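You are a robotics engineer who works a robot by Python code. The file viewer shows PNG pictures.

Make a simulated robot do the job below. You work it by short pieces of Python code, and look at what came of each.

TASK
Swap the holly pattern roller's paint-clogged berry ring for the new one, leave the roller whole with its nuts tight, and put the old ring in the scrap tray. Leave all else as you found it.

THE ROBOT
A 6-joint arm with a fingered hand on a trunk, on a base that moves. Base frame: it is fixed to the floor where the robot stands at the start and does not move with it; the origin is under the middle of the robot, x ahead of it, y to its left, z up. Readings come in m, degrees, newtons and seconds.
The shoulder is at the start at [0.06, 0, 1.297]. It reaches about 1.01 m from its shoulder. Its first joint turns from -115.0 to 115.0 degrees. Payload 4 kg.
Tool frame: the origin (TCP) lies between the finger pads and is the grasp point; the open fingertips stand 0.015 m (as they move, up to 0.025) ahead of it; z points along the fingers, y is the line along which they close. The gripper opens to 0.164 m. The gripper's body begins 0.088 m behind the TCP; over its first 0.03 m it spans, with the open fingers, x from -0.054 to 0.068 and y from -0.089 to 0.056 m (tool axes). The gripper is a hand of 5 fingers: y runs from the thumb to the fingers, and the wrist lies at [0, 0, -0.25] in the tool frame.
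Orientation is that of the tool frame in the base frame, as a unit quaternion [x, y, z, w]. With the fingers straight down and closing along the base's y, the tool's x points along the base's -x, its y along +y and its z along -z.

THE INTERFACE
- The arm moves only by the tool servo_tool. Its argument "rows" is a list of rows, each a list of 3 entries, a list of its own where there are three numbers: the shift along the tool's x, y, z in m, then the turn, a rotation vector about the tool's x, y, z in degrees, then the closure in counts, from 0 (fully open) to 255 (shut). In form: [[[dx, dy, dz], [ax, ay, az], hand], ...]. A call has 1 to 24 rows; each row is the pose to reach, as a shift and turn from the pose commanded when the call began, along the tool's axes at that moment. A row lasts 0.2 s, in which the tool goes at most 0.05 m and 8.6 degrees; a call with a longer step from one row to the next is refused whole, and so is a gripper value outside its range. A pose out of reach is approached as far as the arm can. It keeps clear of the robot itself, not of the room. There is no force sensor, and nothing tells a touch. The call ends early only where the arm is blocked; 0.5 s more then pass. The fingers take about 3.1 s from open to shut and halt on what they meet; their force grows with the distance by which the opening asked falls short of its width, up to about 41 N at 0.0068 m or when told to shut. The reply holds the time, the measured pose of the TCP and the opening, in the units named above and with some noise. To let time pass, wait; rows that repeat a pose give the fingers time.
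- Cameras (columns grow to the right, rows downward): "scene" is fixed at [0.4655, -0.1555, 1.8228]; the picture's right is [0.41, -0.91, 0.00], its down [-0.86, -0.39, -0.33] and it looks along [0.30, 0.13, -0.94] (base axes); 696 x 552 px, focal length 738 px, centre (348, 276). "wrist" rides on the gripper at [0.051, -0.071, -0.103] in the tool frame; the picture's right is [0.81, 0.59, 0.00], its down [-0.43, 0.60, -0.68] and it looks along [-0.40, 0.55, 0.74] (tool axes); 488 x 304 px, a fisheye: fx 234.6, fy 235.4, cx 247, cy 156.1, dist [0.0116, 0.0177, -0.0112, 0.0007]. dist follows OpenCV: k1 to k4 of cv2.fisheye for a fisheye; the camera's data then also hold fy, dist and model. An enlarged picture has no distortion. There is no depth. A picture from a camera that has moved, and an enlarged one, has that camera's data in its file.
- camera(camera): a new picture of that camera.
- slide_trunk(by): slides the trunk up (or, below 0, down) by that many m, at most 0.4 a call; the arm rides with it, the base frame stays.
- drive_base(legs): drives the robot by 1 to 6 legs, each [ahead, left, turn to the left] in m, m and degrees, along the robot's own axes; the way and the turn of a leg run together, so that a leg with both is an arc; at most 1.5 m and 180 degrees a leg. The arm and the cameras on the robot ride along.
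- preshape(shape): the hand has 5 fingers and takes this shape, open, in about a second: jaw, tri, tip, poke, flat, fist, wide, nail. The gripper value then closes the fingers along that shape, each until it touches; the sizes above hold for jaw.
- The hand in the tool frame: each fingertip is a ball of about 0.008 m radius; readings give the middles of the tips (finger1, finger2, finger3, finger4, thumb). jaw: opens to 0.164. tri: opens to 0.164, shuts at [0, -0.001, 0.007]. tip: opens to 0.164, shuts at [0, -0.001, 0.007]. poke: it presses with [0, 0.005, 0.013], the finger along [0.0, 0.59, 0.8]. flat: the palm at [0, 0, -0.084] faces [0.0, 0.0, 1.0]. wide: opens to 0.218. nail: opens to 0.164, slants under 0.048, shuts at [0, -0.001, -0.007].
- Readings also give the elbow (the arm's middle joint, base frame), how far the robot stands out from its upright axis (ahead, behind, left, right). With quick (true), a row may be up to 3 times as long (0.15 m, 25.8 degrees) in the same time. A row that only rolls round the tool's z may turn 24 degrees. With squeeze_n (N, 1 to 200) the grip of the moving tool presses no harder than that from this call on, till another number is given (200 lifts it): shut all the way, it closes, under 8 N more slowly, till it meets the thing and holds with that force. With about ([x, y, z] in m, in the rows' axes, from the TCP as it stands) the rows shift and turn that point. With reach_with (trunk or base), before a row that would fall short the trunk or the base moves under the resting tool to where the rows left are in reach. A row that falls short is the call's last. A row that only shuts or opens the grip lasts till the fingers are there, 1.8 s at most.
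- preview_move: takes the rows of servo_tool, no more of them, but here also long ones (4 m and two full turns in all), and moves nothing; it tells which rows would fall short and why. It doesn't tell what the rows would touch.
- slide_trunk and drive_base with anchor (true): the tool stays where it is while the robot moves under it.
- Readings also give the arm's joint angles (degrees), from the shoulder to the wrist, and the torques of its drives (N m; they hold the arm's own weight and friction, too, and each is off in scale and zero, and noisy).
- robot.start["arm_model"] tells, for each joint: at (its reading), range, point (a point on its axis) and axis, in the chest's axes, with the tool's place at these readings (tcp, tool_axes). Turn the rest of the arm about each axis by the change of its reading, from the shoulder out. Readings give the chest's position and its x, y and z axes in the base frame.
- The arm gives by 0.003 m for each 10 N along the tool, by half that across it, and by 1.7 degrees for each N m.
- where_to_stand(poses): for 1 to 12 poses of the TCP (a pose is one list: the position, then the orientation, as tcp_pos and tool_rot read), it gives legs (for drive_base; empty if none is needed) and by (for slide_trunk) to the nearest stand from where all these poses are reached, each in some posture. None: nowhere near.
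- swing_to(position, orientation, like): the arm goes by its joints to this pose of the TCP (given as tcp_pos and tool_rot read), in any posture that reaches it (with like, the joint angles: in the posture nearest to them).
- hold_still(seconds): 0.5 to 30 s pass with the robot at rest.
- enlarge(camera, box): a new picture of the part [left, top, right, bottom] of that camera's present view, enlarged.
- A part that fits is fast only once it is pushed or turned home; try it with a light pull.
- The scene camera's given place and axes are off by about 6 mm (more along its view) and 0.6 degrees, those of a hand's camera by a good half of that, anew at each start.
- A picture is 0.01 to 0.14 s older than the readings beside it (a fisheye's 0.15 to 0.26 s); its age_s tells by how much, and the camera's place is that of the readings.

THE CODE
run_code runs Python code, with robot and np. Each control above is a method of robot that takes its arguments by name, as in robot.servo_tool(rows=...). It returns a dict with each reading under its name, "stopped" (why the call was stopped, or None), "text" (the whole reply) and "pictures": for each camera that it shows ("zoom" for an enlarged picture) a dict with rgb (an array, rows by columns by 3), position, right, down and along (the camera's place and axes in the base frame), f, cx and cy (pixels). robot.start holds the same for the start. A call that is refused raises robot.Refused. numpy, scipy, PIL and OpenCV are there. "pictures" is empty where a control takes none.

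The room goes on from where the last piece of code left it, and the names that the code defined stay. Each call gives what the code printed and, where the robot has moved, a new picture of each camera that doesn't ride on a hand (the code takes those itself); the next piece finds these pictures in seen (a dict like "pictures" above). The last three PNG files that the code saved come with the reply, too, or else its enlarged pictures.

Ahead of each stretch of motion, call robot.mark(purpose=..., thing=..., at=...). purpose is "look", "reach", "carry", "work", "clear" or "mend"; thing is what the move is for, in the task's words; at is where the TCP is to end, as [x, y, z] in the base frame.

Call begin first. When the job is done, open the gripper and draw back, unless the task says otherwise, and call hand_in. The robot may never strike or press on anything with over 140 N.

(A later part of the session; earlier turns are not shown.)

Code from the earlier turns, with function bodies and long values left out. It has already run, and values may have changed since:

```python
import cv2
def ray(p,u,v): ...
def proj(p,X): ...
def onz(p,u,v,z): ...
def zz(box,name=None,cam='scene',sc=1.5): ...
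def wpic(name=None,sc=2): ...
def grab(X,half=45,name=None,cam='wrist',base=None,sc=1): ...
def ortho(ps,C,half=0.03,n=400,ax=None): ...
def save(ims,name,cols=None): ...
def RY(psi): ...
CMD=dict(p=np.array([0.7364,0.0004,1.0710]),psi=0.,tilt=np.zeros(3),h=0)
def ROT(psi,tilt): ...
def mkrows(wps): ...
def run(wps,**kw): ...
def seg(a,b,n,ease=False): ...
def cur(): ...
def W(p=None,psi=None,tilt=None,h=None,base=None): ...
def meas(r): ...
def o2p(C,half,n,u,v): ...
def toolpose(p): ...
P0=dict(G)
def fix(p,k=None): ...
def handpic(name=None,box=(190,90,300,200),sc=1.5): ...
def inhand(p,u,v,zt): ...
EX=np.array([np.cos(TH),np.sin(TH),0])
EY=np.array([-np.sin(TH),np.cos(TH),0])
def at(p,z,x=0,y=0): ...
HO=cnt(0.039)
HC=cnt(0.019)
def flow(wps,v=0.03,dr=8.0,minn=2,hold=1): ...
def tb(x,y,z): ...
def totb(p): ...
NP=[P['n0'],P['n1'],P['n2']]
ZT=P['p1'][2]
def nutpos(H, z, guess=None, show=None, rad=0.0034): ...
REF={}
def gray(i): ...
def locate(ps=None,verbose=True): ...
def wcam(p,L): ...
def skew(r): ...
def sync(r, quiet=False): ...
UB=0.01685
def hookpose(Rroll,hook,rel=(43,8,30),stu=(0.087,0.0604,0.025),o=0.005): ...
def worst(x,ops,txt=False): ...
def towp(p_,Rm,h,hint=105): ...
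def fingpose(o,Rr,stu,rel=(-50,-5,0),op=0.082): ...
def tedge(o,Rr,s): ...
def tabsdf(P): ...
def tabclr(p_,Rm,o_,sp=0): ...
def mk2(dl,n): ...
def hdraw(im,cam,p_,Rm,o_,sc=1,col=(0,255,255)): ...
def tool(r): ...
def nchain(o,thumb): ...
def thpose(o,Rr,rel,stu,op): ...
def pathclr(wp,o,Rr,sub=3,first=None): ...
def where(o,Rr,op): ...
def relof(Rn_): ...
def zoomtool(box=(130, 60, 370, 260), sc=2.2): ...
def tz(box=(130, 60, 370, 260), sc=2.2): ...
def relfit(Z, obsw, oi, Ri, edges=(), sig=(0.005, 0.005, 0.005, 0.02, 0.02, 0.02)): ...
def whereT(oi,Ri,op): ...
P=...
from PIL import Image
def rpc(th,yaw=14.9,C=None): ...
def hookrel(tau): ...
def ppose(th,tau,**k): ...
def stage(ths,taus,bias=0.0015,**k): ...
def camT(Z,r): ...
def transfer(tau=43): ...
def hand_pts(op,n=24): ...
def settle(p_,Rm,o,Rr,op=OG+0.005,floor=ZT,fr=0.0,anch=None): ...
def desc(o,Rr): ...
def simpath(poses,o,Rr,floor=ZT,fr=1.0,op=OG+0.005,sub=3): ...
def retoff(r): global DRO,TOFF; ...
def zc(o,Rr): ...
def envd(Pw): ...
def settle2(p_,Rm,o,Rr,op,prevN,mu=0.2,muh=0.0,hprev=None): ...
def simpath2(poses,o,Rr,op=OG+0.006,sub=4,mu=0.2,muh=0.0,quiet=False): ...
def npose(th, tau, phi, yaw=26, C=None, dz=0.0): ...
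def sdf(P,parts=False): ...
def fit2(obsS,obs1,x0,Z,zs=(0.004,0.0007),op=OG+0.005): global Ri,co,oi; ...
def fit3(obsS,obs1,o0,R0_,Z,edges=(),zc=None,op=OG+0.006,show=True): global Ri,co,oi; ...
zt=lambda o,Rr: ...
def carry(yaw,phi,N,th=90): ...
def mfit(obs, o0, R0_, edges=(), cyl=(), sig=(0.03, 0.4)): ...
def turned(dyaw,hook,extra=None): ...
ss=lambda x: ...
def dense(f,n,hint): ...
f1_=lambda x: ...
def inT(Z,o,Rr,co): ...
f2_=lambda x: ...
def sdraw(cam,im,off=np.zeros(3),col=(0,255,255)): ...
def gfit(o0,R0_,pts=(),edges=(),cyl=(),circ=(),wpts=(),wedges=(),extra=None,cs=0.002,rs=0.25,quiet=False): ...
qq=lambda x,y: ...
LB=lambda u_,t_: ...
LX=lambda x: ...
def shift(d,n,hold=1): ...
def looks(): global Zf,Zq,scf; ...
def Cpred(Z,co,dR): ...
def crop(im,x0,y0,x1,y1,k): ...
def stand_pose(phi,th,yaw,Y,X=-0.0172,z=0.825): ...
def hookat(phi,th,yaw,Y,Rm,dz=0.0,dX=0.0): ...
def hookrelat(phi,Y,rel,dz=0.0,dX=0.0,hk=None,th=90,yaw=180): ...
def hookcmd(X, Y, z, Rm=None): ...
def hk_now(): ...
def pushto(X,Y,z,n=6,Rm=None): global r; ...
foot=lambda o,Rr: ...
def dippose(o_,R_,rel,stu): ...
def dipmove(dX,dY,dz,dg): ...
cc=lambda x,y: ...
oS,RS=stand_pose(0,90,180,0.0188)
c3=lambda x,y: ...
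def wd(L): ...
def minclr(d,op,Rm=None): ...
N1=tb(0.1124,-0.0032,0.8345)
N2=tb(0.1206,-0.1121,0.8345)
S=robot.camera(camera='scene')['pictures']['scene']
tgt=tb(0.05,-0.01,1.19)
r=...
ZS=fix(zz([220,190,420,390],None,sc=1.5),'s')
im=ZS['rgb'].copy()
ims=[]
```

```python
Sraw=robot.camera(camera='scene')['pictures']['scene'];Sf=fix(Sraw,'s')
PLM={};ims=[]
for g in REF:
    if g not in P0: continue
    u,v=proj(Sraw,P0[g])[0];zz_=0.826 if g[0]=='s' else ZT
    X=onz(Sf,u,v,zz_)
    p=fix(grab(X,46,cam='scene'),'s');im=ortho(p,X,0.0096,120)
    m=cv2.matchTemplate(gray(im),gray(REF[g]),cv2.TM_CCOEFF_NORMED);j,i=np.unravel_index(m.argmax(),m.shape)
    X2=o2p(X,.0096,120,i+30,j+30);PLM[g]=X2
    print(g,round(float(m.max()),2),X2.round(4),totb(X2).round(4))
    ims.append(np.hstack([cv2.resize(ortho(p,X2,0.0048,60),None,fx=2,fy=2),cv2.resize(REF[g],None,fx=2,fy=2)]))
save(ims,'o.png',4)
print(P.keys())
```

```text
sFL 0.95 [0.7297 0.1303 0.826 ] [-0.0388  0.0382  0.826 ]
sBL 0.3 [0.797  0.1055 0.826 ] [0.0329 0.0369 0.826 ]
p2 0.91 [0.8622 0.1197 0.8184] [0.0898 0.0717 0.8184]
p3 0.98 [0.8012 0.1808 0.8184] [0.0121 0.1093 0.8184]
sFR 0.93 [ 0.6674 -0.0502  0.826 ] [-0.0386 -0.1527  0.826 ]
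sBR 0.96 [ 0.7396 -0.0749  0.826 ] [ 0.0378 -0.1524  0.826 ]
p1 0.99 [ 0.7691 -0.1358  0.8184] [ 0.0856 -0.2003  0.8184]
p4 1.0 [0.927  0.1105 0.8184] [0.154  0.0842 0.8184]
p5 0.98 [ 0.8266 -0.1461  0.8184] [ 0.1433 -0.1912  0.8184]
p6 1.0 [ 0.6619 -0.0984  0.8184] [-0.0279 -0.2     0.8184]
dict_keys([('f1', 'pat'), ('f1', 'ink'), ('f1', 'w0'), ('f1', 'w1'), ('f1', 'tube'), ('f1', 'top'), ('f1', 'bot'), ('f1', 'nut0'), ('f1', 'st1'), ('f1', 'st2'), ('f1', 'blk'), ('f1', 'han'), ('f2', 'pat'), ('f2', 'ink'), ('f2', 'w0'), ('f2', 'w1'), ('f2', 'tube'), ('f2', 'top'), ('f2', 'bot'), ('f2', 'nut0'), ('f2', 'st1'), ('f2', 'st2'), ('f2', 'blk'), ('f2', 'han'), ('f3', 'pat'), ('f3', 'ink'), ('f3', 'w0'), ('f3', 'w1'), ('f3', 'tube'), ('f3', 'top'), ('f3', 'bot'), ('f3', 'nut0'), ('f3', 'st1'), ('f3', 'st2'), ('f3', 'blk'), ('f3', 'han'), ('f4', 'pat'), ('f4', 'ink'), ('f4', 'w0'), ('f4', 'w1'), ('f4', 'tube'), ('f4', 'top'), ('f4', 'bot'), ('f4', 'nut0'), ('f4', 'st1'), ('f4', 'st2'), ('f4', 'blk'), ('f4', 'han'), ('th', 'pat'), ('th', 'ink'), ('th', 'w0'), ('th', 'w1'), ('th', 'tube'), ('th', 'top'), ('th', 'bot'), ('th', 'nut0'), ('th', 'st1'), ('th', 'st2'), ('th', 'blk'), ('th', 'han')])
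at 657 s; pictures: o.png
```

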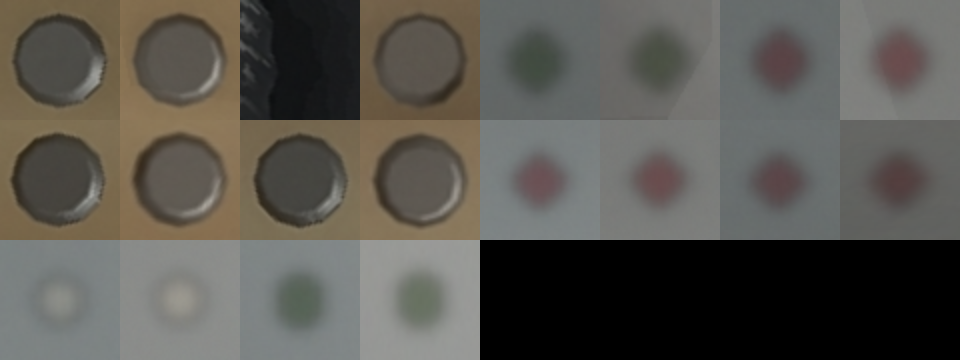

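```python
PLM['sBL']=tb(0.0377,0.0385,0.826);P=PLM;REF0=dict(REF);REF={k:v for k,v in REF0.items() if k in P}
NQ=[at(NP[0],0.9842,-0.0002,-0.0012),at(NP[1],0.9842,0.0002,-0.0011),at(NP[2],0.9842,0.0004,-0.0009)]
r=robot.preshape(shape='jaw');print(r['opening'],r['fingertips'])
r=robot.slide_trunk(by=-0.14);CMD['p']=CMD['p']-[0,0,0.14];CMD['h']=0
sync(r);meas(r);print(r['text'][:1500])
L=locate();wpic('w.png')
```

```text
0.1641 [[0.0872, -0.0289, 0.0053], [0.0527, 0.0722, 0.0074], [-0.0534, 0.0728, 0.007], [-0.0853, -0.0288, 0.0073], [-0.0008, -0.0904, 0.0074]]
None t 659.7 tcp [0.7979, 0.0566, 1.0516] drot [-0.16  0.03  0.02] base [0.2178, -0.0147, 0.4] chest [0.2186, -0.0134, 1.2955] [-7.2, 32.4, 0.0, 105.1, 0.1, 42.4, -150.6]
t 659.7 cmd [0.7978 0.0556 1.05  ] -68.0 dp mm [0.1 1.  1.6] drot [-0.16  0.03  0.02] open 0.1641 j7 -150.6 tq [0.03, -20.43, -0.14, -7.26, -0.15, -0.12, 0.04]
time_s: 659.7
tcp_pos: [0.7979, 0.0566, 1.0516]
tool_rot: [-0.559, 0.829, 0.001, -0.001]
opening: 0.1641
shape: jaw
fingertips: [[0.0856, -0.0282, 0.0064], [0.0527, 0.0722, 0.0074], [-0.0534, 0.0728, 0.007], [-0.0871, -0.0279, 0.0069], [-0.0008, -0.0904, 0.0074]]
joint angles: [-7.2, 32.4, 0.0, 105.1, 0.1, 42.4, -150.6]
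joint torques: [0.03, -20.43, -0.14, -7.26, -0.15, -0.12, 0.04]
elbow: [0.4965, 0.0146, 1.5754]
trunk travel left (down, up): [-0.825, 0.165]
robot x, y, heading: [0.2178, -0.0147, 0.4]
stands out: [0.676, 0.34, 0.308, 0.315]
chest position: [0.2186, -0.0134, 1.2955]
chest axes: [[1.0, 0.0041, -0.0016], [-0.0041, 1.0, -0.0011], [0.0016, 0.0011, 1.0]]
locate ['sBL', 'p2', 'p3', 'p4'] cost 2.7 corr [0.5606 0.641  1.2107] [ 0.0035 -0.0701 -0.0679] true-cmd [-1.2273 -0.3491  0.8162]
at 660 s; pictures: scene, w.png
```

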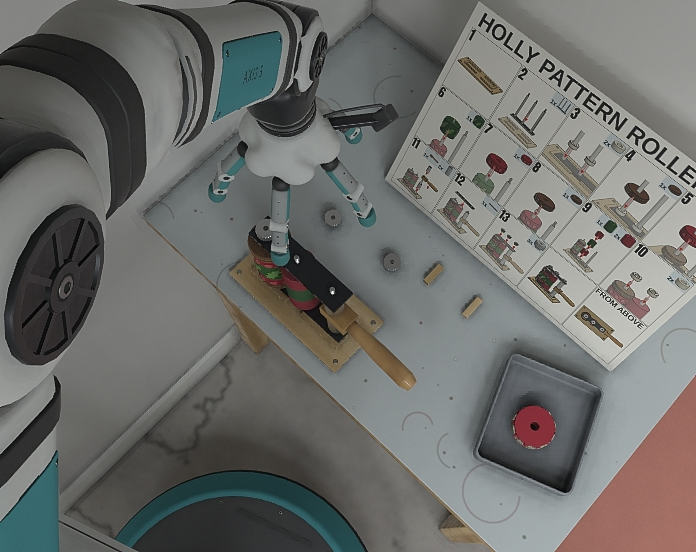

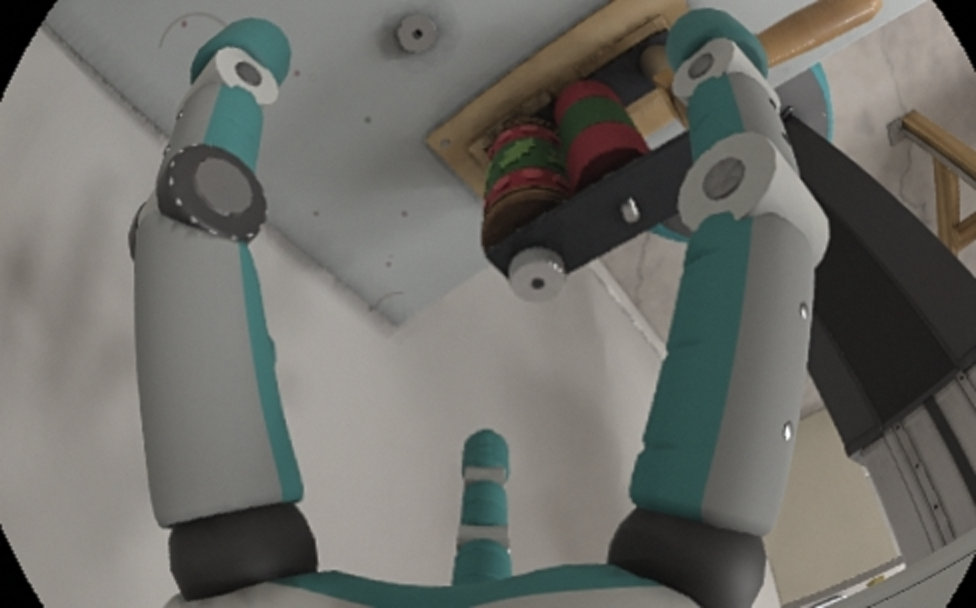

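```python
tp=np.array([0.8602,0.0425,0.856])
wp=flow([W([0.85,0.0445,1.025],h=HO),W([tp[0],tp[1],0.97],h=HO),W(tp,h=HO)],v=0.016)
wp=[(p,s,t,HO) for p,s,t,h in wp]
print(len(wp),[np.round(x[0],3) for x in wp[::2]])
print(robot.preview_move(rows=mkrows(wp))['text'][:400])
```

```text
17 [array([0.808, 0.054, 1.048]), array([0.84 , 0.047, 1.036]), array([0.854, 0.044, 1.016]), array([0.86 , 0.043, 0.983]), array([0.86 , 0.042, 0.95 ]), array([0.86 , 0.042, 0.919]), array([0.86 , 0.042, 0.887]), array([0.86 , 0.042, 0.86 ]), array([0.86 , 0.042, 0.856])]
every row is in reach
fingertips at the last pose, as now bent (base frame): [[0.854, -0.048, 0.849], [0.773, 0.021, 0.849], [0.812, 0.119, 0.849], [0.918, 0.112, 0.849], [0.944, 0.009, 0.849]]
at 660 s; pictures: scene
```

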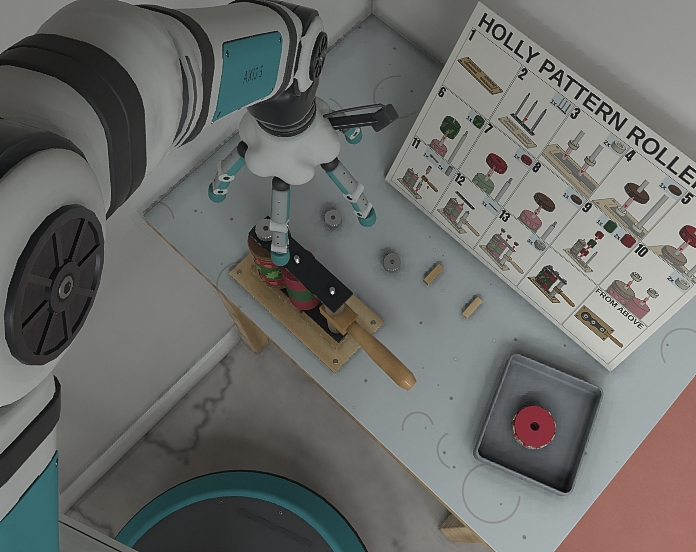

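```python
a=cur();b=W([0.857,0.0432,1.02],h=HO)
wp=seg(a,b,7)+seg(b,W([tp[0],tp[1],0.99],h=HO),2)
c=wp[-1]
for z_ in [0.965,0.935,0.905,0.88,0.863,0.856,0.856]: wp.append(W([tp[0],tp[1],z_],h=HO))
wp=[(p,s,t,HO) for p,s,t,h in wp]
r=run(wp,squeeze_n=12);meas(r)
L=locate();H=handpic('h.png',box=(170,60,320,210),sc=1.3)
ims=[];X=nutpos(H,0.8345,N1,show=ims);print('nut (cam-report frame)',X,'rel toolpose',(X-toolpose(H)[0])*1000)
save(ims,'o.png')
```

```text
t 663.4 cmd [0.8602 0.0425 0.856 ] -68.0 dp mm [ 0.1  0.8 -0.7] drot [-0.13  0.19  0.02] open 0.0387 j7 -152.6 tq [-0.27, -26.76, -0.21, -5.64, -0.19, -0.12, 0.04]
locate ['p3'] cost 0.5 corr [ 1.0241 -0.0169 -0.7112] [-0.0237 -0.0177 -0.0299] true-cmd [ 0.0398 -1.2373 -1.0241]
nut (cam-report frame) [0.8574 0.0411 0.8345] rel toolpose [ -1.7952  -0.1563 -21.1871]
at 663 s; pictures: scene, h.png, o.png
```

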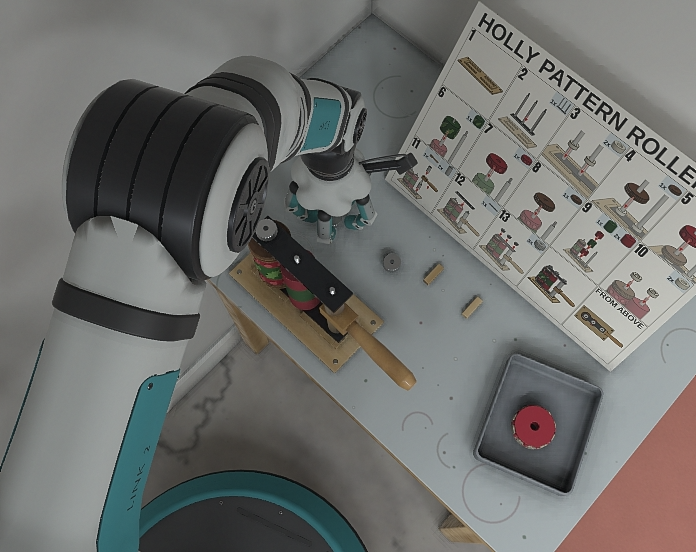

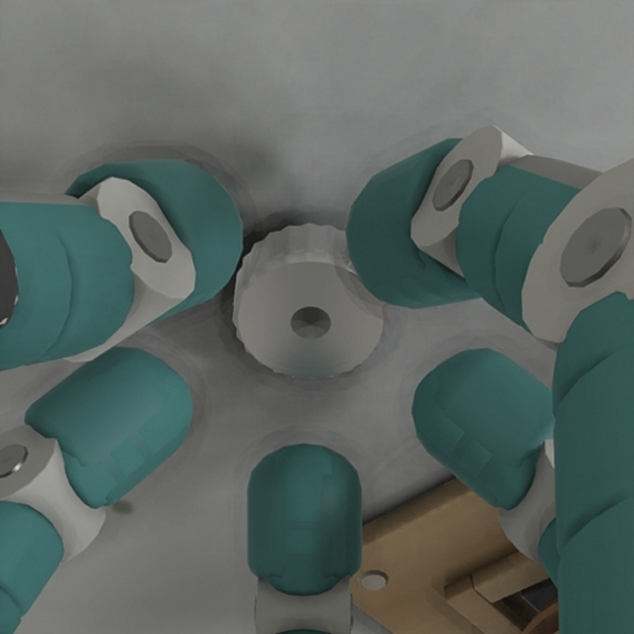

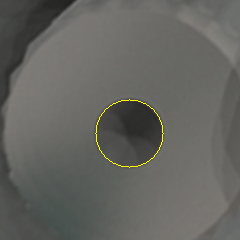

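```python
g=np.array([0.8590,0.0424,0.8365])
wp=seg(cur(),W(g),3,ease=True)+[W(g),W(g,h=HC),W(g+[0,0,-0.0001],h=HC)]
r=run(wp,squeeze_n=12);meas(r);print(skew(r))
H=handpic('h.png');print(r['fingertips'])
```

```text
t 665.6 cmd [0.859  0.0424 0.8364] -68.0 dp mm [-0.5  0.3  0.8] drot [-0.16  0.03  0.02] open 0.024 j7 -152.6 tq [-0.37, -26.65, -0.35, -5.9, -0.19, -0.04, 0.04]
(array([-0.0261, -1.4322,  2.7758,  0.3075, -2.6085]), array([6. , 5.7, 5.6, 6.3, 5.1]), array([ 0.2 , -0.04]))
[[0.0179, -0.0058, 0.006], [0.0111, 0.0142, 0.0057], [-0.0114, 0.0144, 0.0056], [-0.016, -0.0054, 0.0063], [-0.0006, -0.0176, 0.0051]]
at 666 s; pictures: scene, h.png
```

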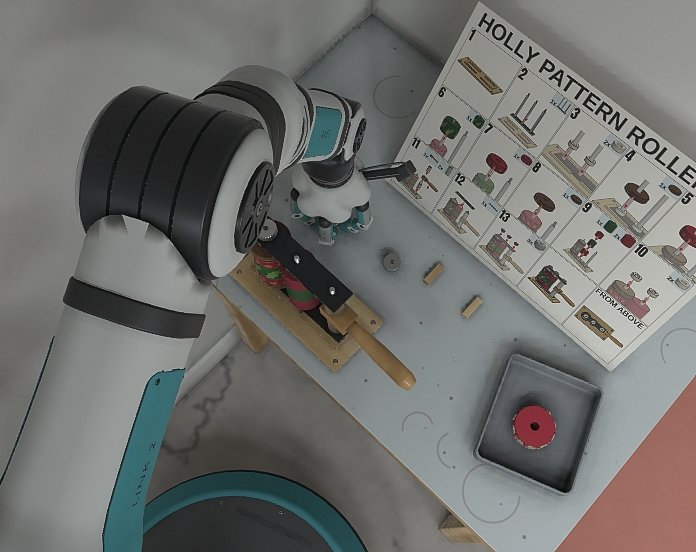

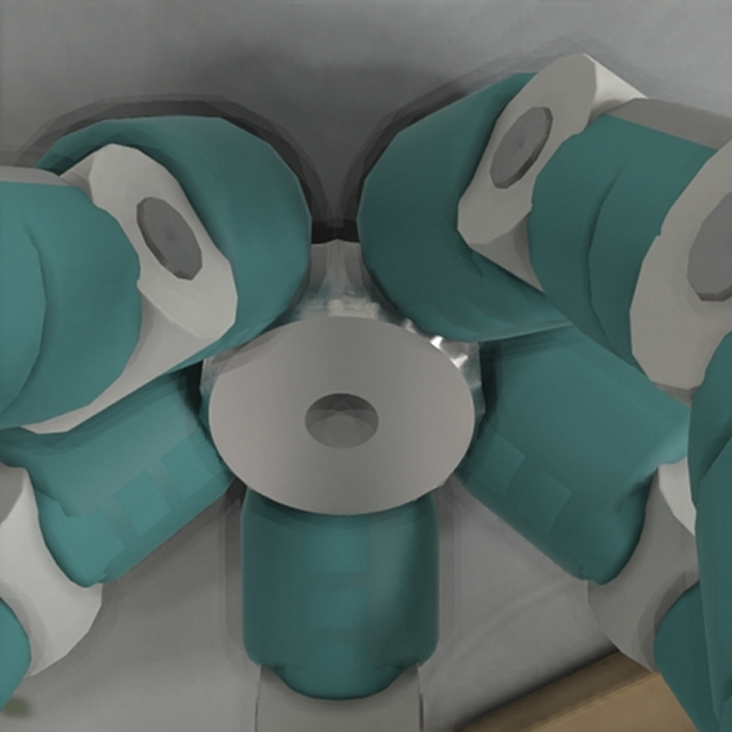

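```python
for zt in (0.001,0.002,0.003): print(zt,inhand(H,341,420,zt)*1000,np.linalg.norm(inhand(H,209,413,zt)-inhand(H,475,415,zt))*1000)
robot.mark(purpose='carry',thing='nut 1 onto the middle post',at=[0.7375,0.0325,0.9905])
t1=np.array([NQ[1][0]+0.0008,NQ[1][1]+0.001,1.012])
wp=flow([W([0.859,0.0424,0.90]),W([0.855,0.042,0.985]),W([0.82,0.039,1.028]),W([0.76,0.034,1.03]),W(t1)],v=0.028)
print(len(wp))
r=run(wp);meas(r);print(skew(r))
L=locate();H=handpic('h.png');wpic('w.png')
```

```text
0.001 [0.5022 0.1588 1.    ] 24.715463340357115
0.002 [-0.0464  0.856   2.    ] 24.952542414605446
0.003 [-0.5949  1.5532  3.    ] 25.189621488853778
13
t 668.4 cmd [0.7374 0.0318 1.012 ] -68.0 dp mm [-0.  -0.1  0.4] drot [-0.06  0.1   0.02] open 0.0239 j7 -152.6 tq [-0.37, -19.56, -0.19, -5.97, -0.17, 0.06, 0.09]
(array([-0.4349, -1.321 ,  0.8452,  0.4981, -2.9821]), array([6. , 5.7, 5.6, 6.3, 5.1]), array([0.32, 0.06]))
locate ['sBL', 'p2', 'p4'] cost 2.4 corr [0.1822 0.0262 2.503 ] [ 0.0151 -0.0417 -0.0828] true-cmd [ 0.4611 -1.384   0.3828]
at 668 s; pictures: scene, h.png, w.png
```

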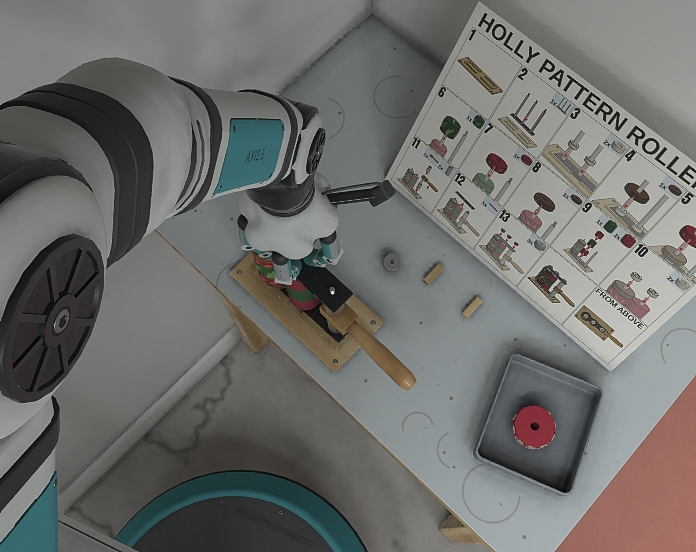

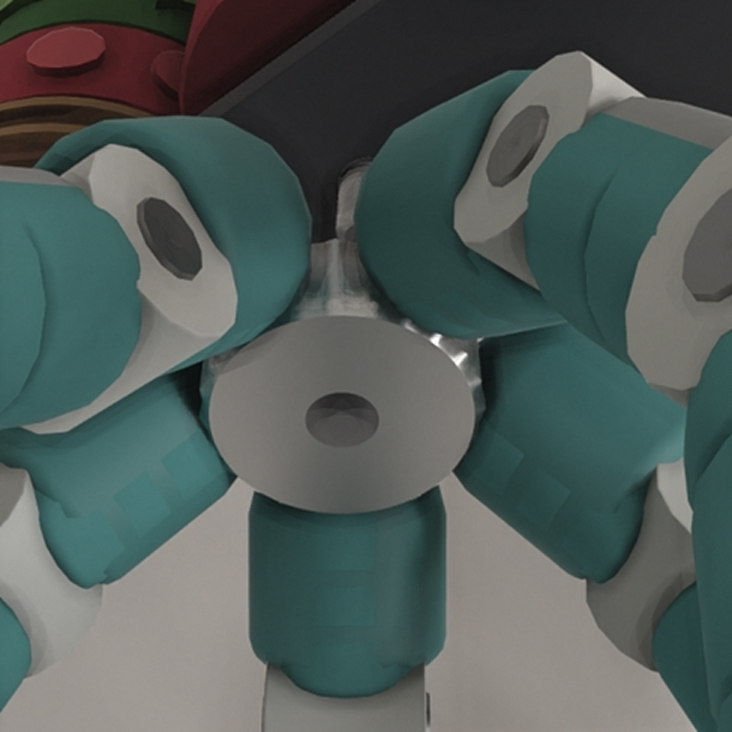

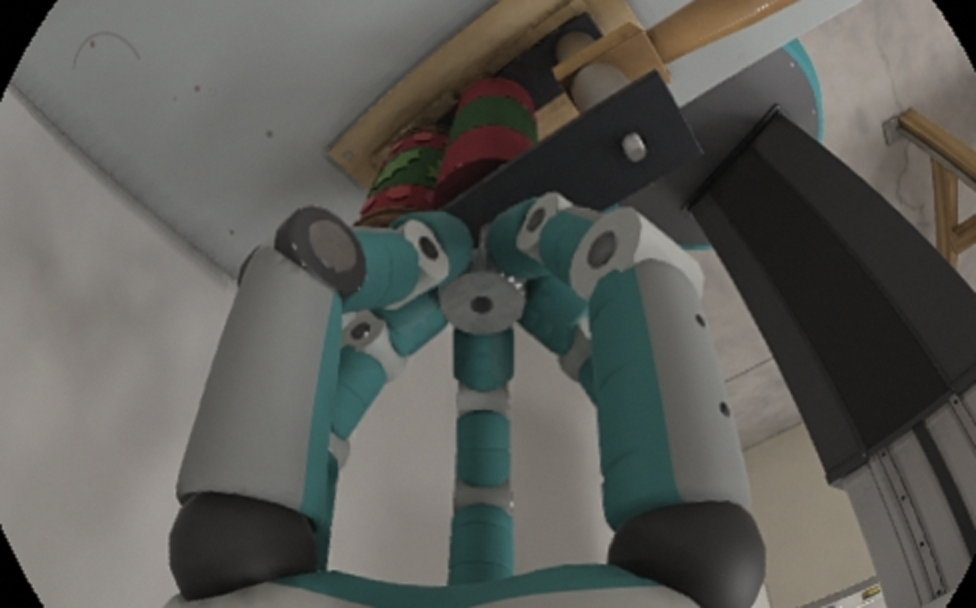

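```python
def circ(C,r,n=40):
    a=np.linspace(0,2*np.pi,n);return np.array(C)+r*(np.cos(a)[:,None]*EX+np.sin(a)[:,None]*EY)
def drawc(im,q,pts,col=(255,255,0)):
    uv=proj(q,pts);cv2.polylines(im,[np.round((uv-.5)*16).astype(np.int32)],False,col,1,cv2.LINE_AA,4)
def studview(L,js,half=25,sc=1.5):
    ims=[];qs=[];base=wcam(wpic(),L)
    for j in js:
        pz=grab(at(NQ[j],0.973),half,base=base,sc=sc);q=wcam(pz,L);im=q['rgb'].copy()
        drawc(im,q,circ(at(NQ[j],0.9765),0.00225));drawc(im,q,circ(at(NQ[j],0.9676),0.0029),(0,255,255))
        ims.append(im);qs.append(q)
    save(ims,'s.png');return qs
qs=studview(L,[1,2],sc=2)
nh=inhand(H,341,419,0.0022);print('hole tool',nh*1000)
print('hole world',L['t']+L['R']@nh,' bottom',L['t']+L['R']@(nh+[0,0,0.0166]),'stud',NQ[1])
```

```text
hole tool [-0.0802  0.8949  2.2   ]
hole world [0.7371 0.0308 1.0102]  bottom [0.7371 0.0309 0.9936] stud [0.7366 0.0308 0.9842]
at 668 s; pictures: s.png
```

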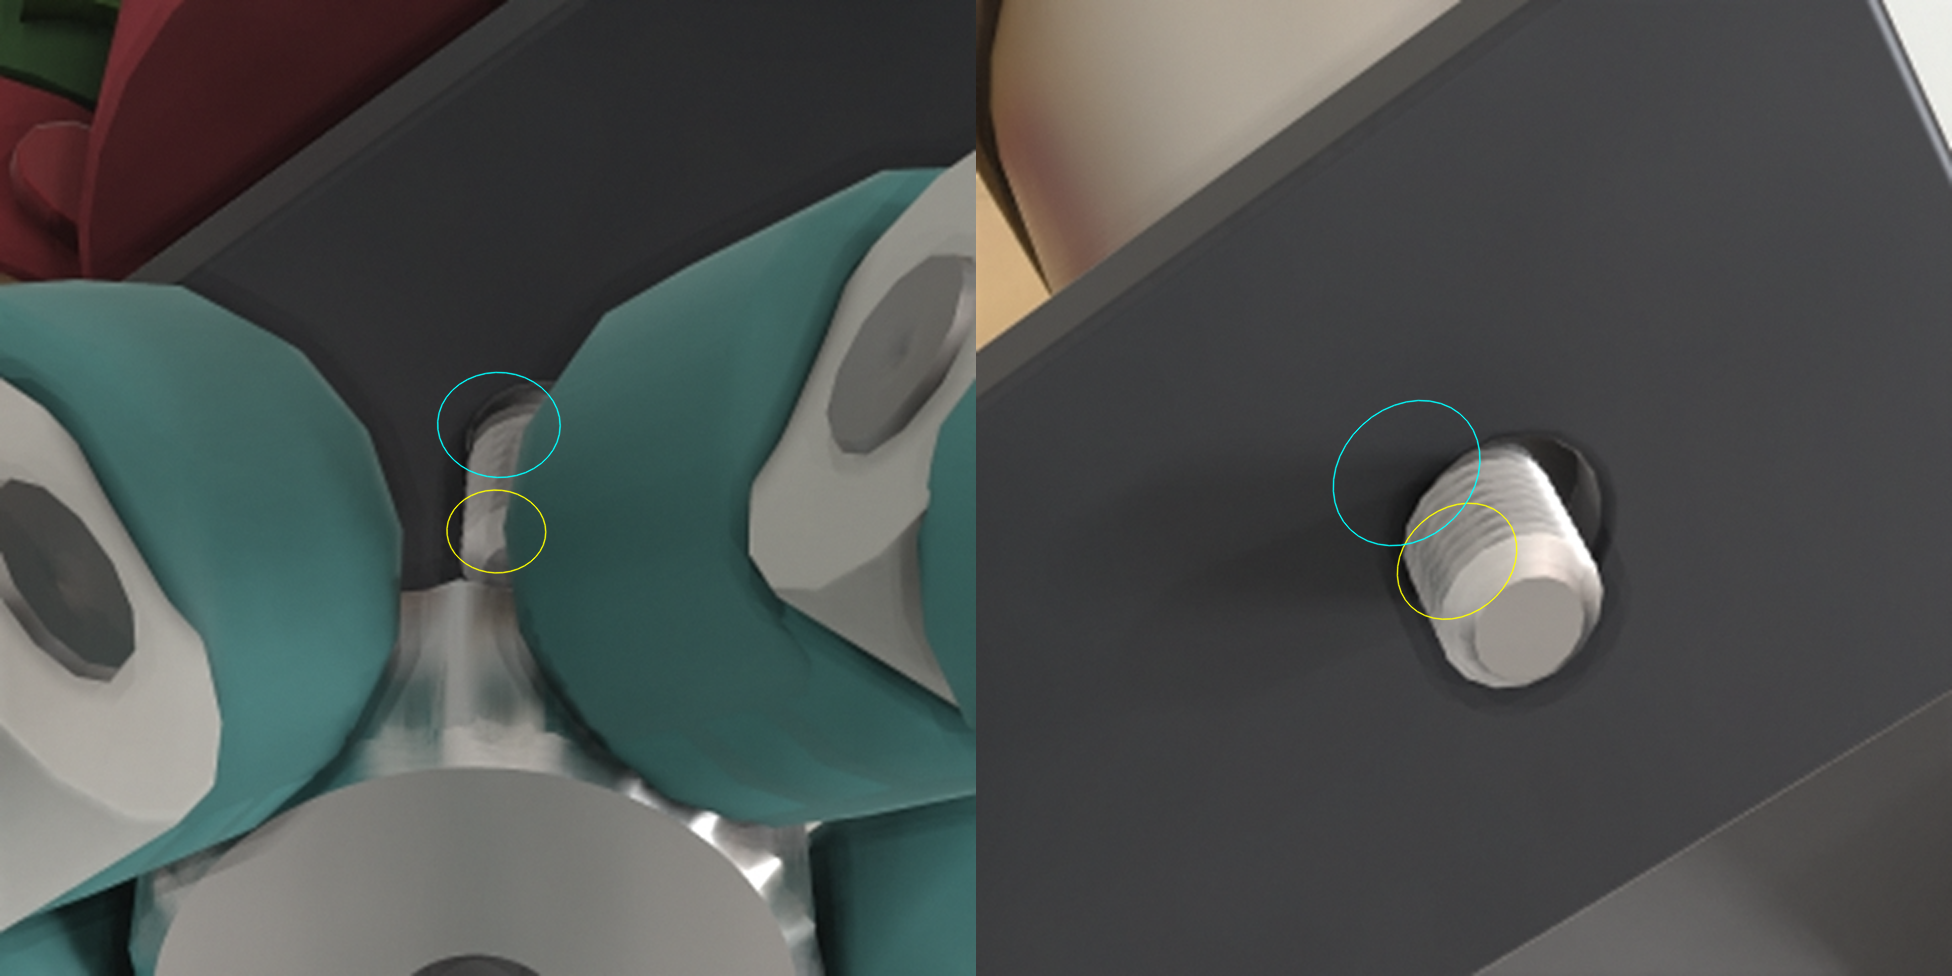

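```python
print(oS,RS)
Z1=tz((200,15,380,135),sc=2.2);save(Z1['rgb'],'a.png');print(Z1['rgb'].shape)
```

```text
[0.7535 0.0814 0.8963] Rotation.from_matrix(array([[-0.3278, -0.    , -0.9447],
                            [-0.9447, -0.    ,  0.3278],
                            [-0.    ,  1.    , -0.    ]]))
(1074, 1074, 3)
at 668 s; pictures: a.png
```

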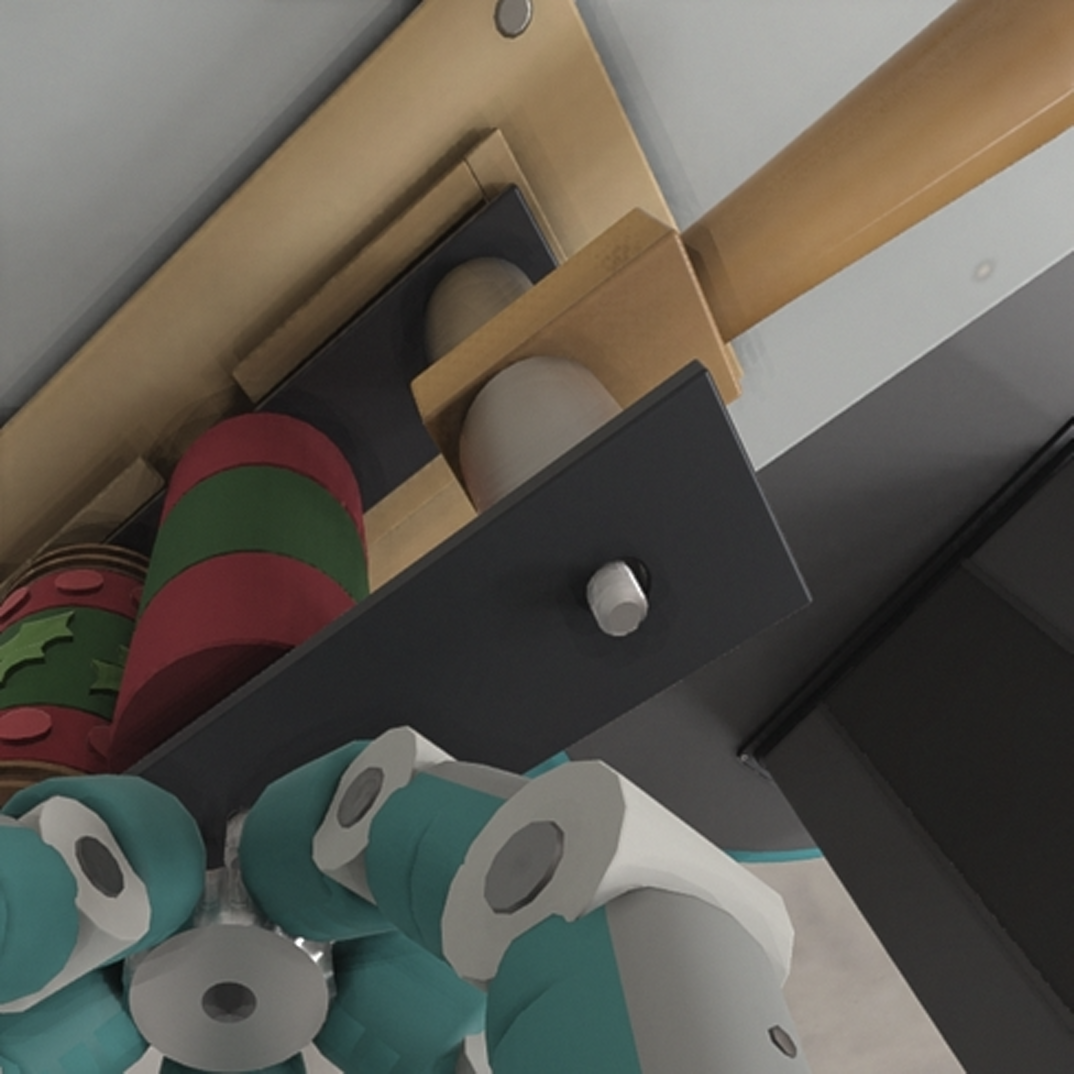

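```python
for px in [(659,431),(581,503),(305,107),(228,180)]: print(totb(onz(ZS,*px,0.9676)).round(4))
base=wpic();T0=toolpose(base)
Zs1=tz((217,102,267,152),sc=2);Zs2=tz((292,48,342,98),sc=2);Zc=tz((312,25,372,85),sc=2)
from PIL import ImageDraw
def gridim(im,step=100):
    im=im.copy()
    for k in range(0,im.shape[1],step):
        cv2.line(im,(k,0),(k,8),(255,255,0),1);cv2.putText(im,str(k),(k+2,20),0,0.4,(255,255,0))
        cv2.line(im,(0,k),(8,k),(255,255,0),1);cv2.putText(im,str(k),(10,k+4),0,0.4,(255,255,0))
    return im
bright=lambda im,g=0.7:(255*(im/255.)**g).astype(np.uint8)
save(gridim(bright(Zs1['rgb'])),'a.png');save(gridim(bright(Zs2['rgb'])),'b.png');save(gridim(bright(Zc['rgb'])),'c.png')
```

```text
[ 0.0155 -0.1343  0.9676]
[-0.0162 -0.1329  0.9676]
[0.0168 0.0154 0.9676]
[-0.0161  0.0152  0.9676]
at 668 s; pictures: a.png, b.png, c.png
```

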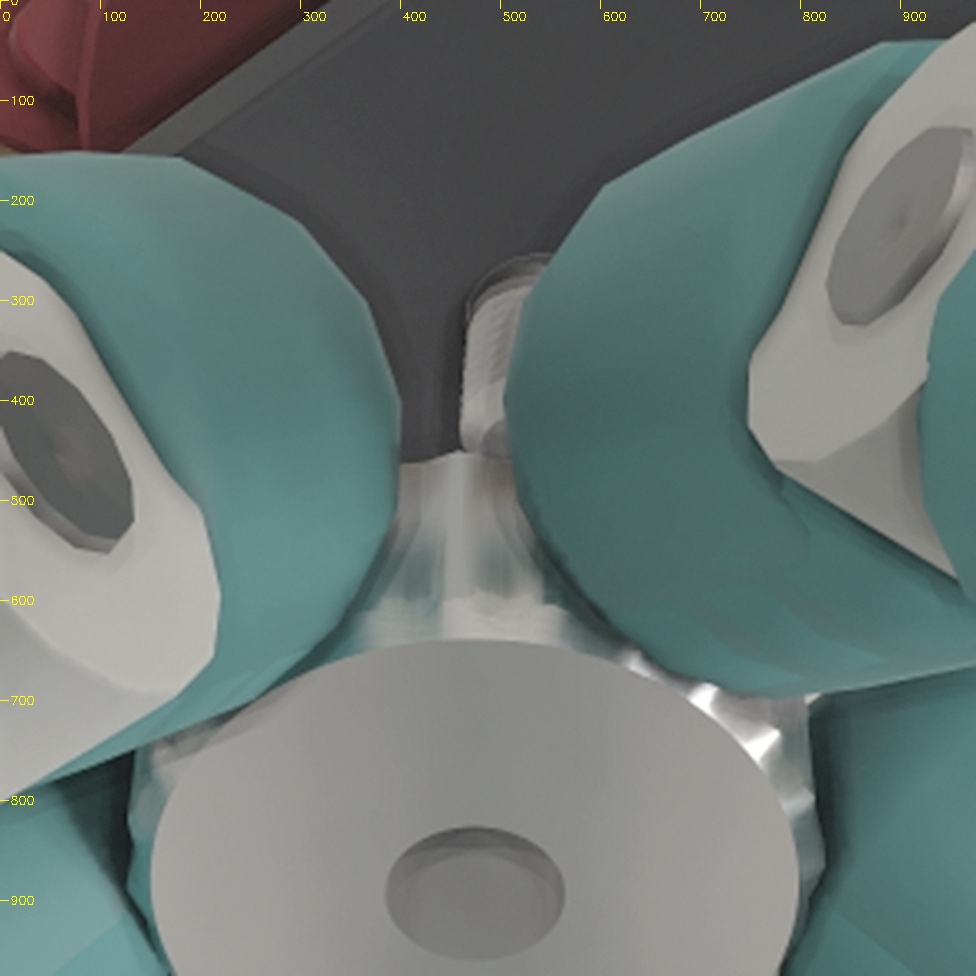

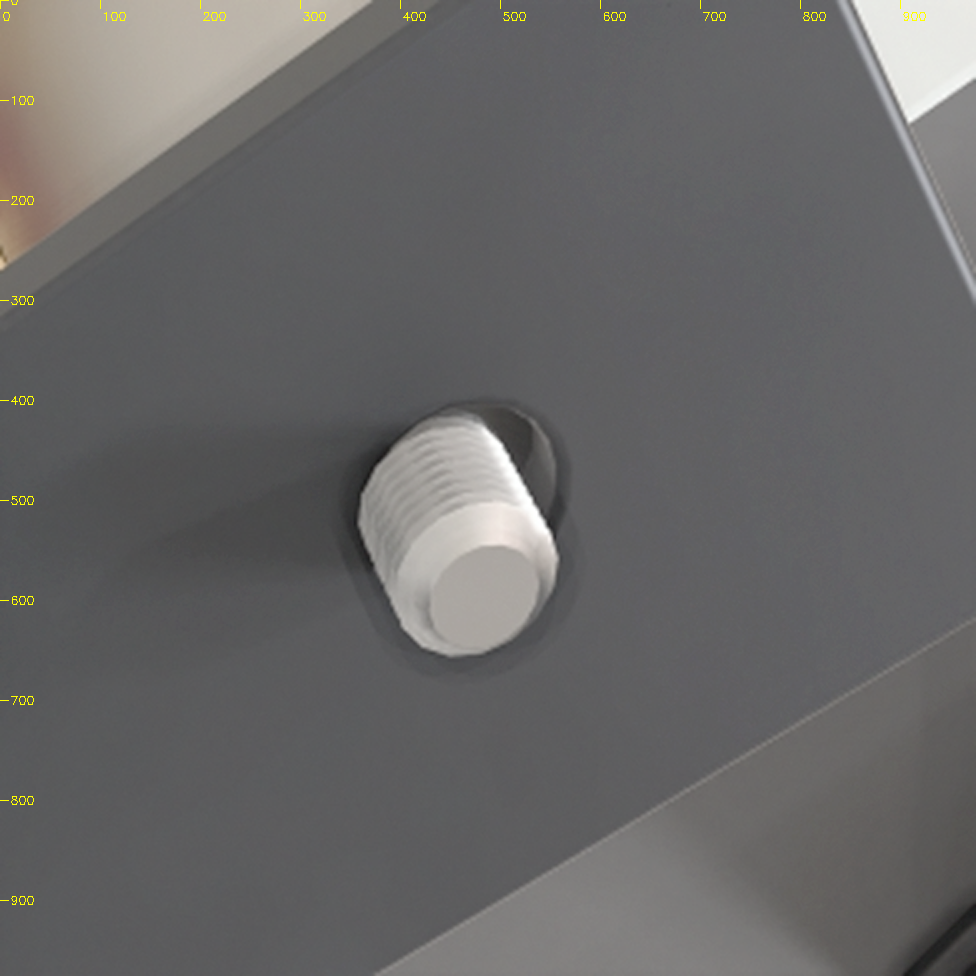

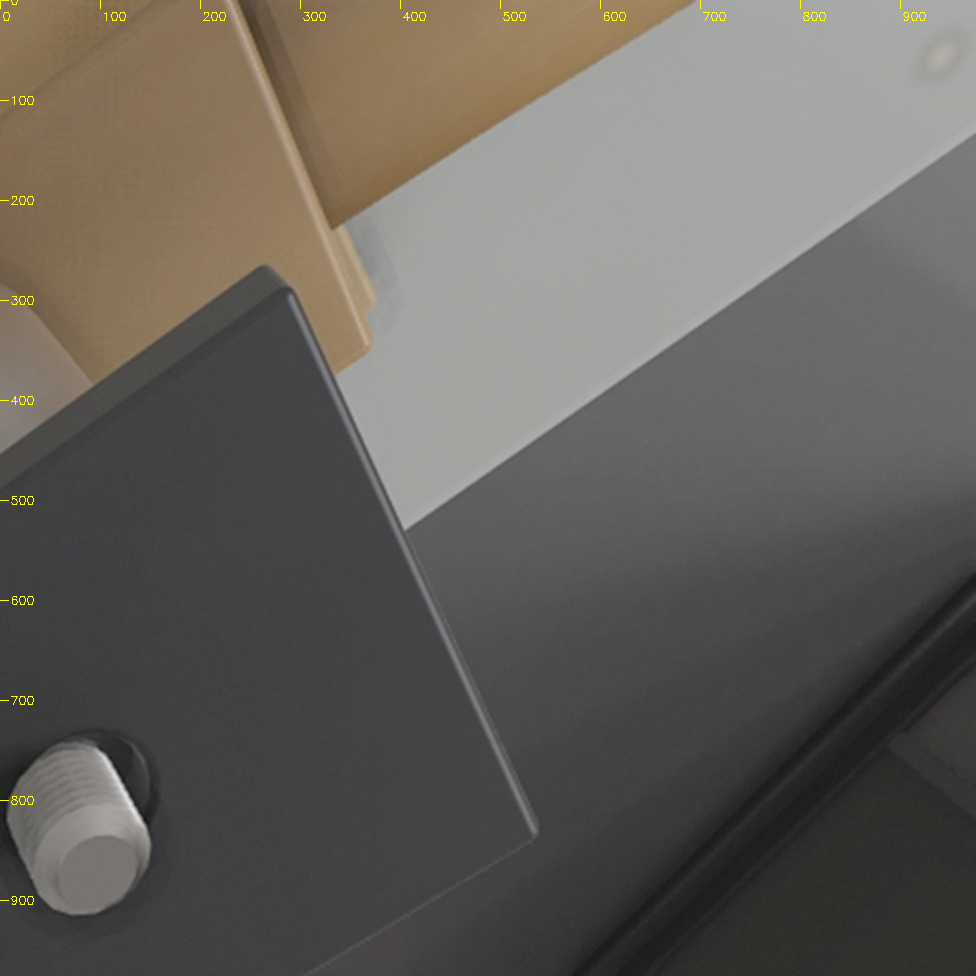

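```python
Rt=ROT(CMD['psi'],CMD['tilt'])
for dz in (0.032,0.033,0.034,0.035,0.036,0.037):
    a=onz(Zs1,526,456,dz);b=onz(Zs2,484,597,dz);c1=onz(Zc,291,289,dz+0.0089);c2=onz(Zc,538,833,dz+0.0089)
    f=lambda v:(np.array([Rt.apply(v)@EX,Rt.apply(v)@EY])*1000).round(1)
    print(dz,'s1',f(a),'s2',f(b),'dist %.1f'%(1000*np.linalg.norm(a-b)),'corners',f(c1),f(c2),'w %.1f'%(1000*np.linalg.norm(c1-c2)))
print(np.linalg.norm(NP[1]-NP[2]),UB,f(nh),totb(CMD['p']))
print([ (g,proj(wcam(base,L),P[g]).round(0)) for g in P])
```

```text
0.032 s1 [-2.3 -1.1] s2 [ -3.  -61.2] dist 60.1 corners [ 12.8 -81.7] [-21.  -81.2] w 33.9
0.033 s1 [-2.8 -0.7] s2 [ -3.5 -61.2] dist 60.6 corners [ 12.4 -81.8] [-21.7 -81.3] w 34.1
0.034 s1 [-3.4 -0.2] s2 [ -4.1 -61.2] dist 61.0 corners [ 12.  -81.9] [-22.3 -81.5] w 34.3
0.035 s1 [-3.9  0.2] s2 [ -4.6 -61.2] dist 61.4 corners [ 11.6 -82.1] [-22.9 -81.6] w 34.6
0.036 s1 [-4.4  0.7] s2 [ -5.1 -61.2] dist 61.9 corners [ 11.2 -82.2] [-23.6 -81.7] w 34.8
0.037 s1 [-5.   1.1] s2 [ -5.7 -61.2] dist 62.3 corners [ 10.9 -82.4] [-24.2 -81.9] w 35.0
0.06032509584295036 0.01685 [-0.9  0.1] [ 0.0007 -0.0523  1.012 ]
[('sFL', array([[213., 114.]])), ('sBL', array([[174.,  78.]])), ('p2', array([[135.,  67.]])), ('p3', array([[159., 116.]])), ('sFR', array([[326.,  34.]])), ('sBR', array([[291., -17.]])), ('p1', array([[299., -70.]])), ('p4', array([[98., 44.]])), ('p5', array([[ 260., -103.]])), ('p6', array([[350.,   8.]]))]
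at 668 s; pictures: none, as the robot has not moved
```

```python
q0=wcam(base,L)
Z1w=wcam(Z1,L) if False else None
def tw(Z,L):
    q=dict(Z);q.update(position=L['t']+L['R']@Z['position'],right=L['R']@Z['right'],down=L['R']@Z['down'],along=L['R']@Z['along']);return q
Xs=onz(tw(Zc,L),940,57,ZT);print('spot',Xs,totb(Xs));print('sBR seen',totb(onz(tw(Z1,L),513,14,0.826)),totb(P['sBR']))
p=fix(grab(Xs,46,cam='scene'),'s');i1=ortho(p,Xs,0.015,300)
ZW=tz((0,0,200,140),sc=2);save([gridim(ZW['rgb']),i1],'a.png')
ZS2=fix(zz([100,60,420,330],None,sc=1.4),'s');save(ZS2['rgb'],'b.png')
```

```text
spot [ 0.6213 -0.0974  0.8184] [-0.0666 -0.2124  0.8184]
sBR seen [ 0.0377 -0.1516  0.826 ] [ 0.0378 -0.1524  0.826 ]
at 668 s; pictures: a.png, b.png
```

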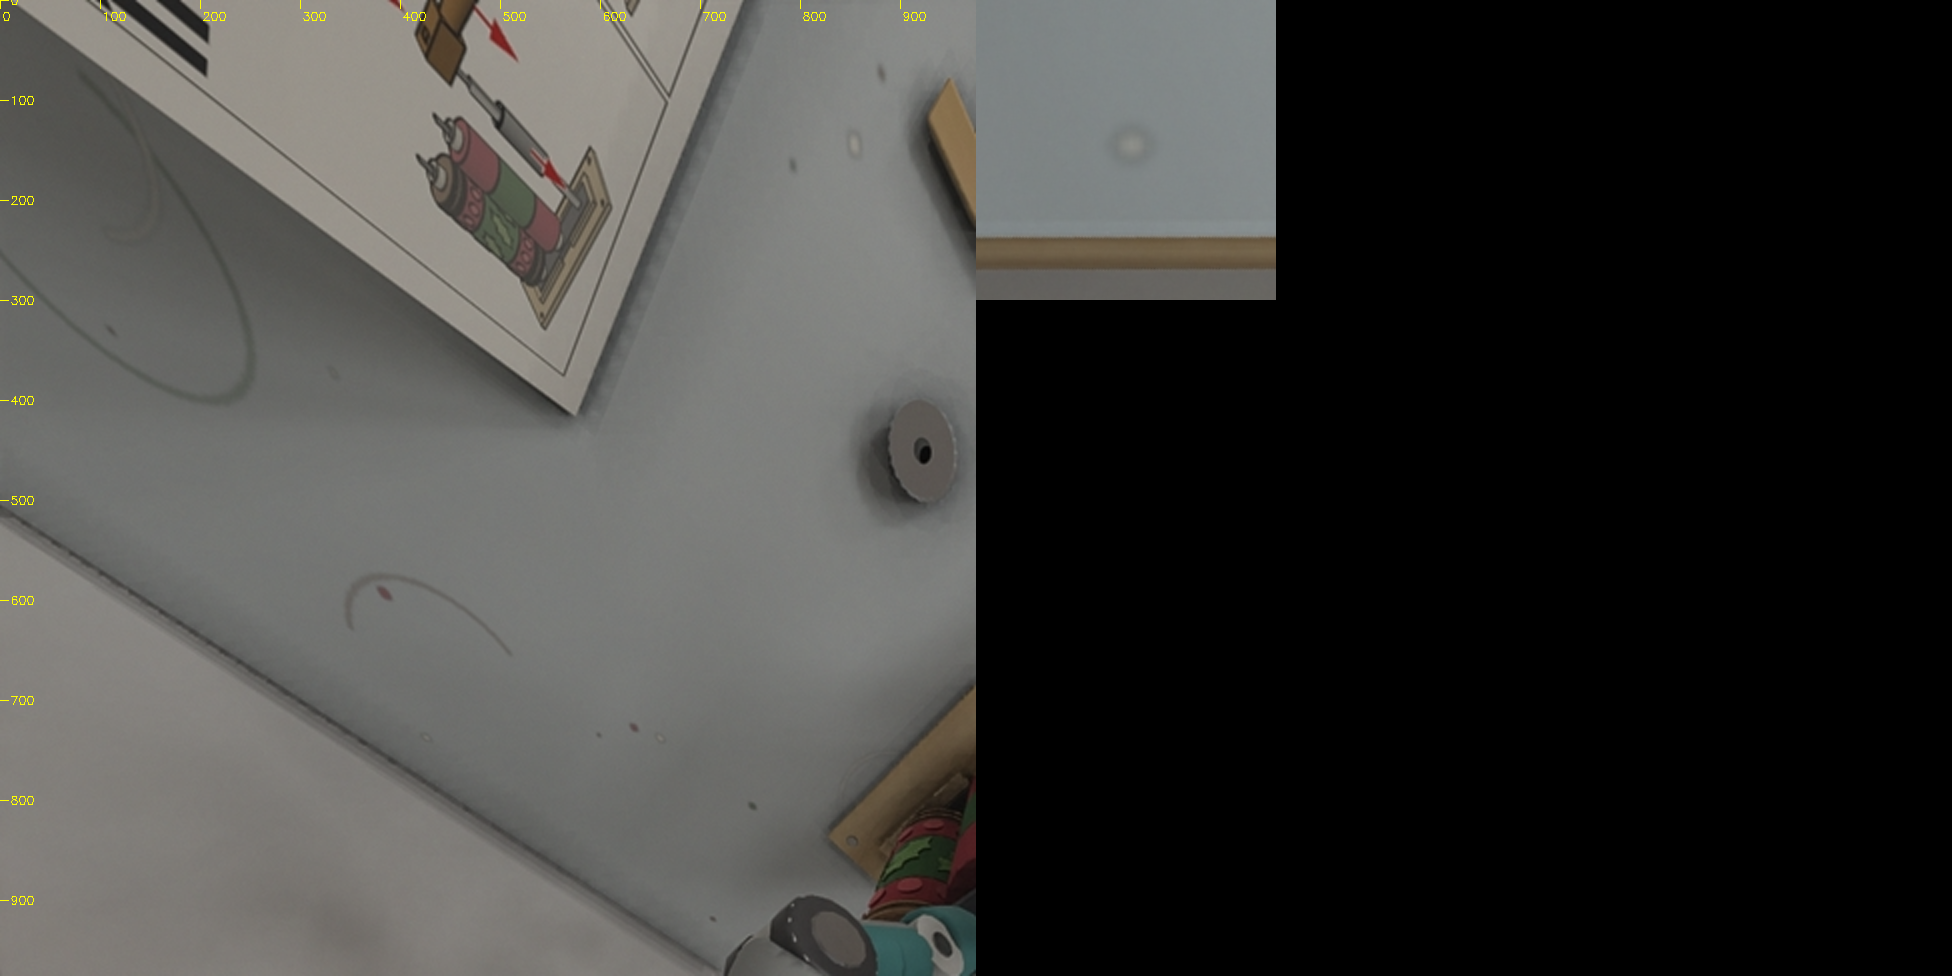

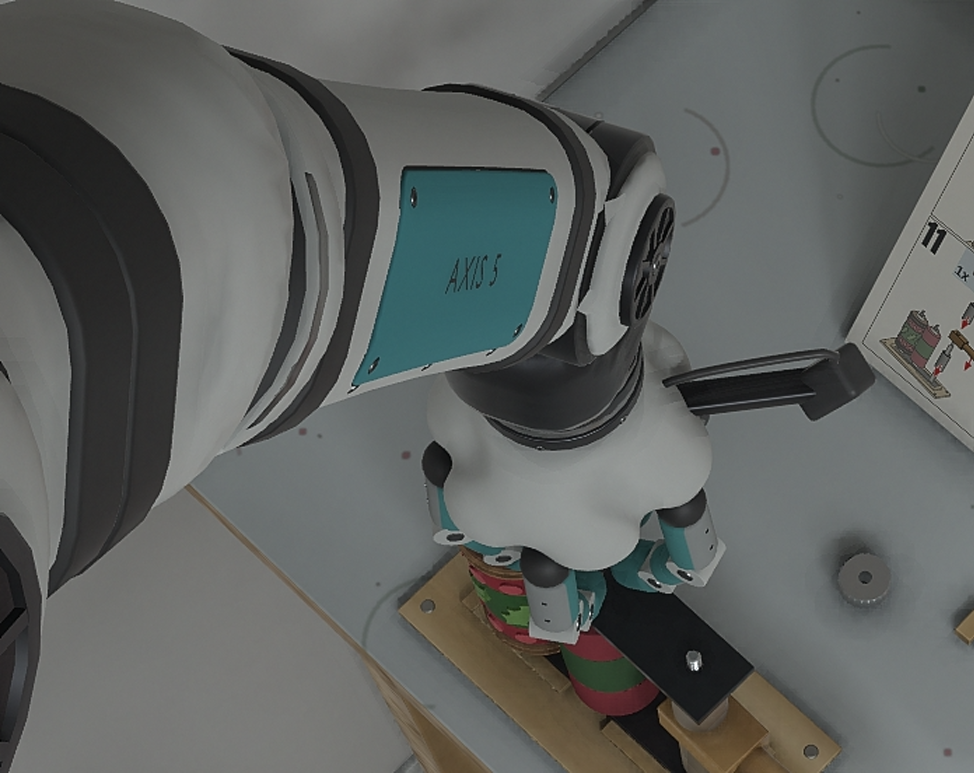

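```python
def tri(obs):
    A=np.zeros((3,3));b=np.zeros(3);rs=[ray(q,*px) for q,px in obs]
    for o,d in rs: M=np.eye(3)-np.outer(d,d);A+=M;b+=M@o
    X=np.linalg.solve(A,b);return X,[round(1000*np.linalg.norm(np.cross(X-o,d)),2) for o,d in rs]
ZS3=fix(zz([290,265,380,337],None,sc=1.4),'s');save(gridim(bright(ZS3['rgb'])),'a.png')
ZS4=fix(zz([300,300,390,372],None,sc=1.4),'s');save(gridim(bright(ZS4['rgb'])),'b.png')
Zb=tz((255,0,315,50),sc=2);save(gridim(bright(Zb['rgb'])),'c.png')
```

```text
at 668 s; pictures: a.png, b.png, c.png
```

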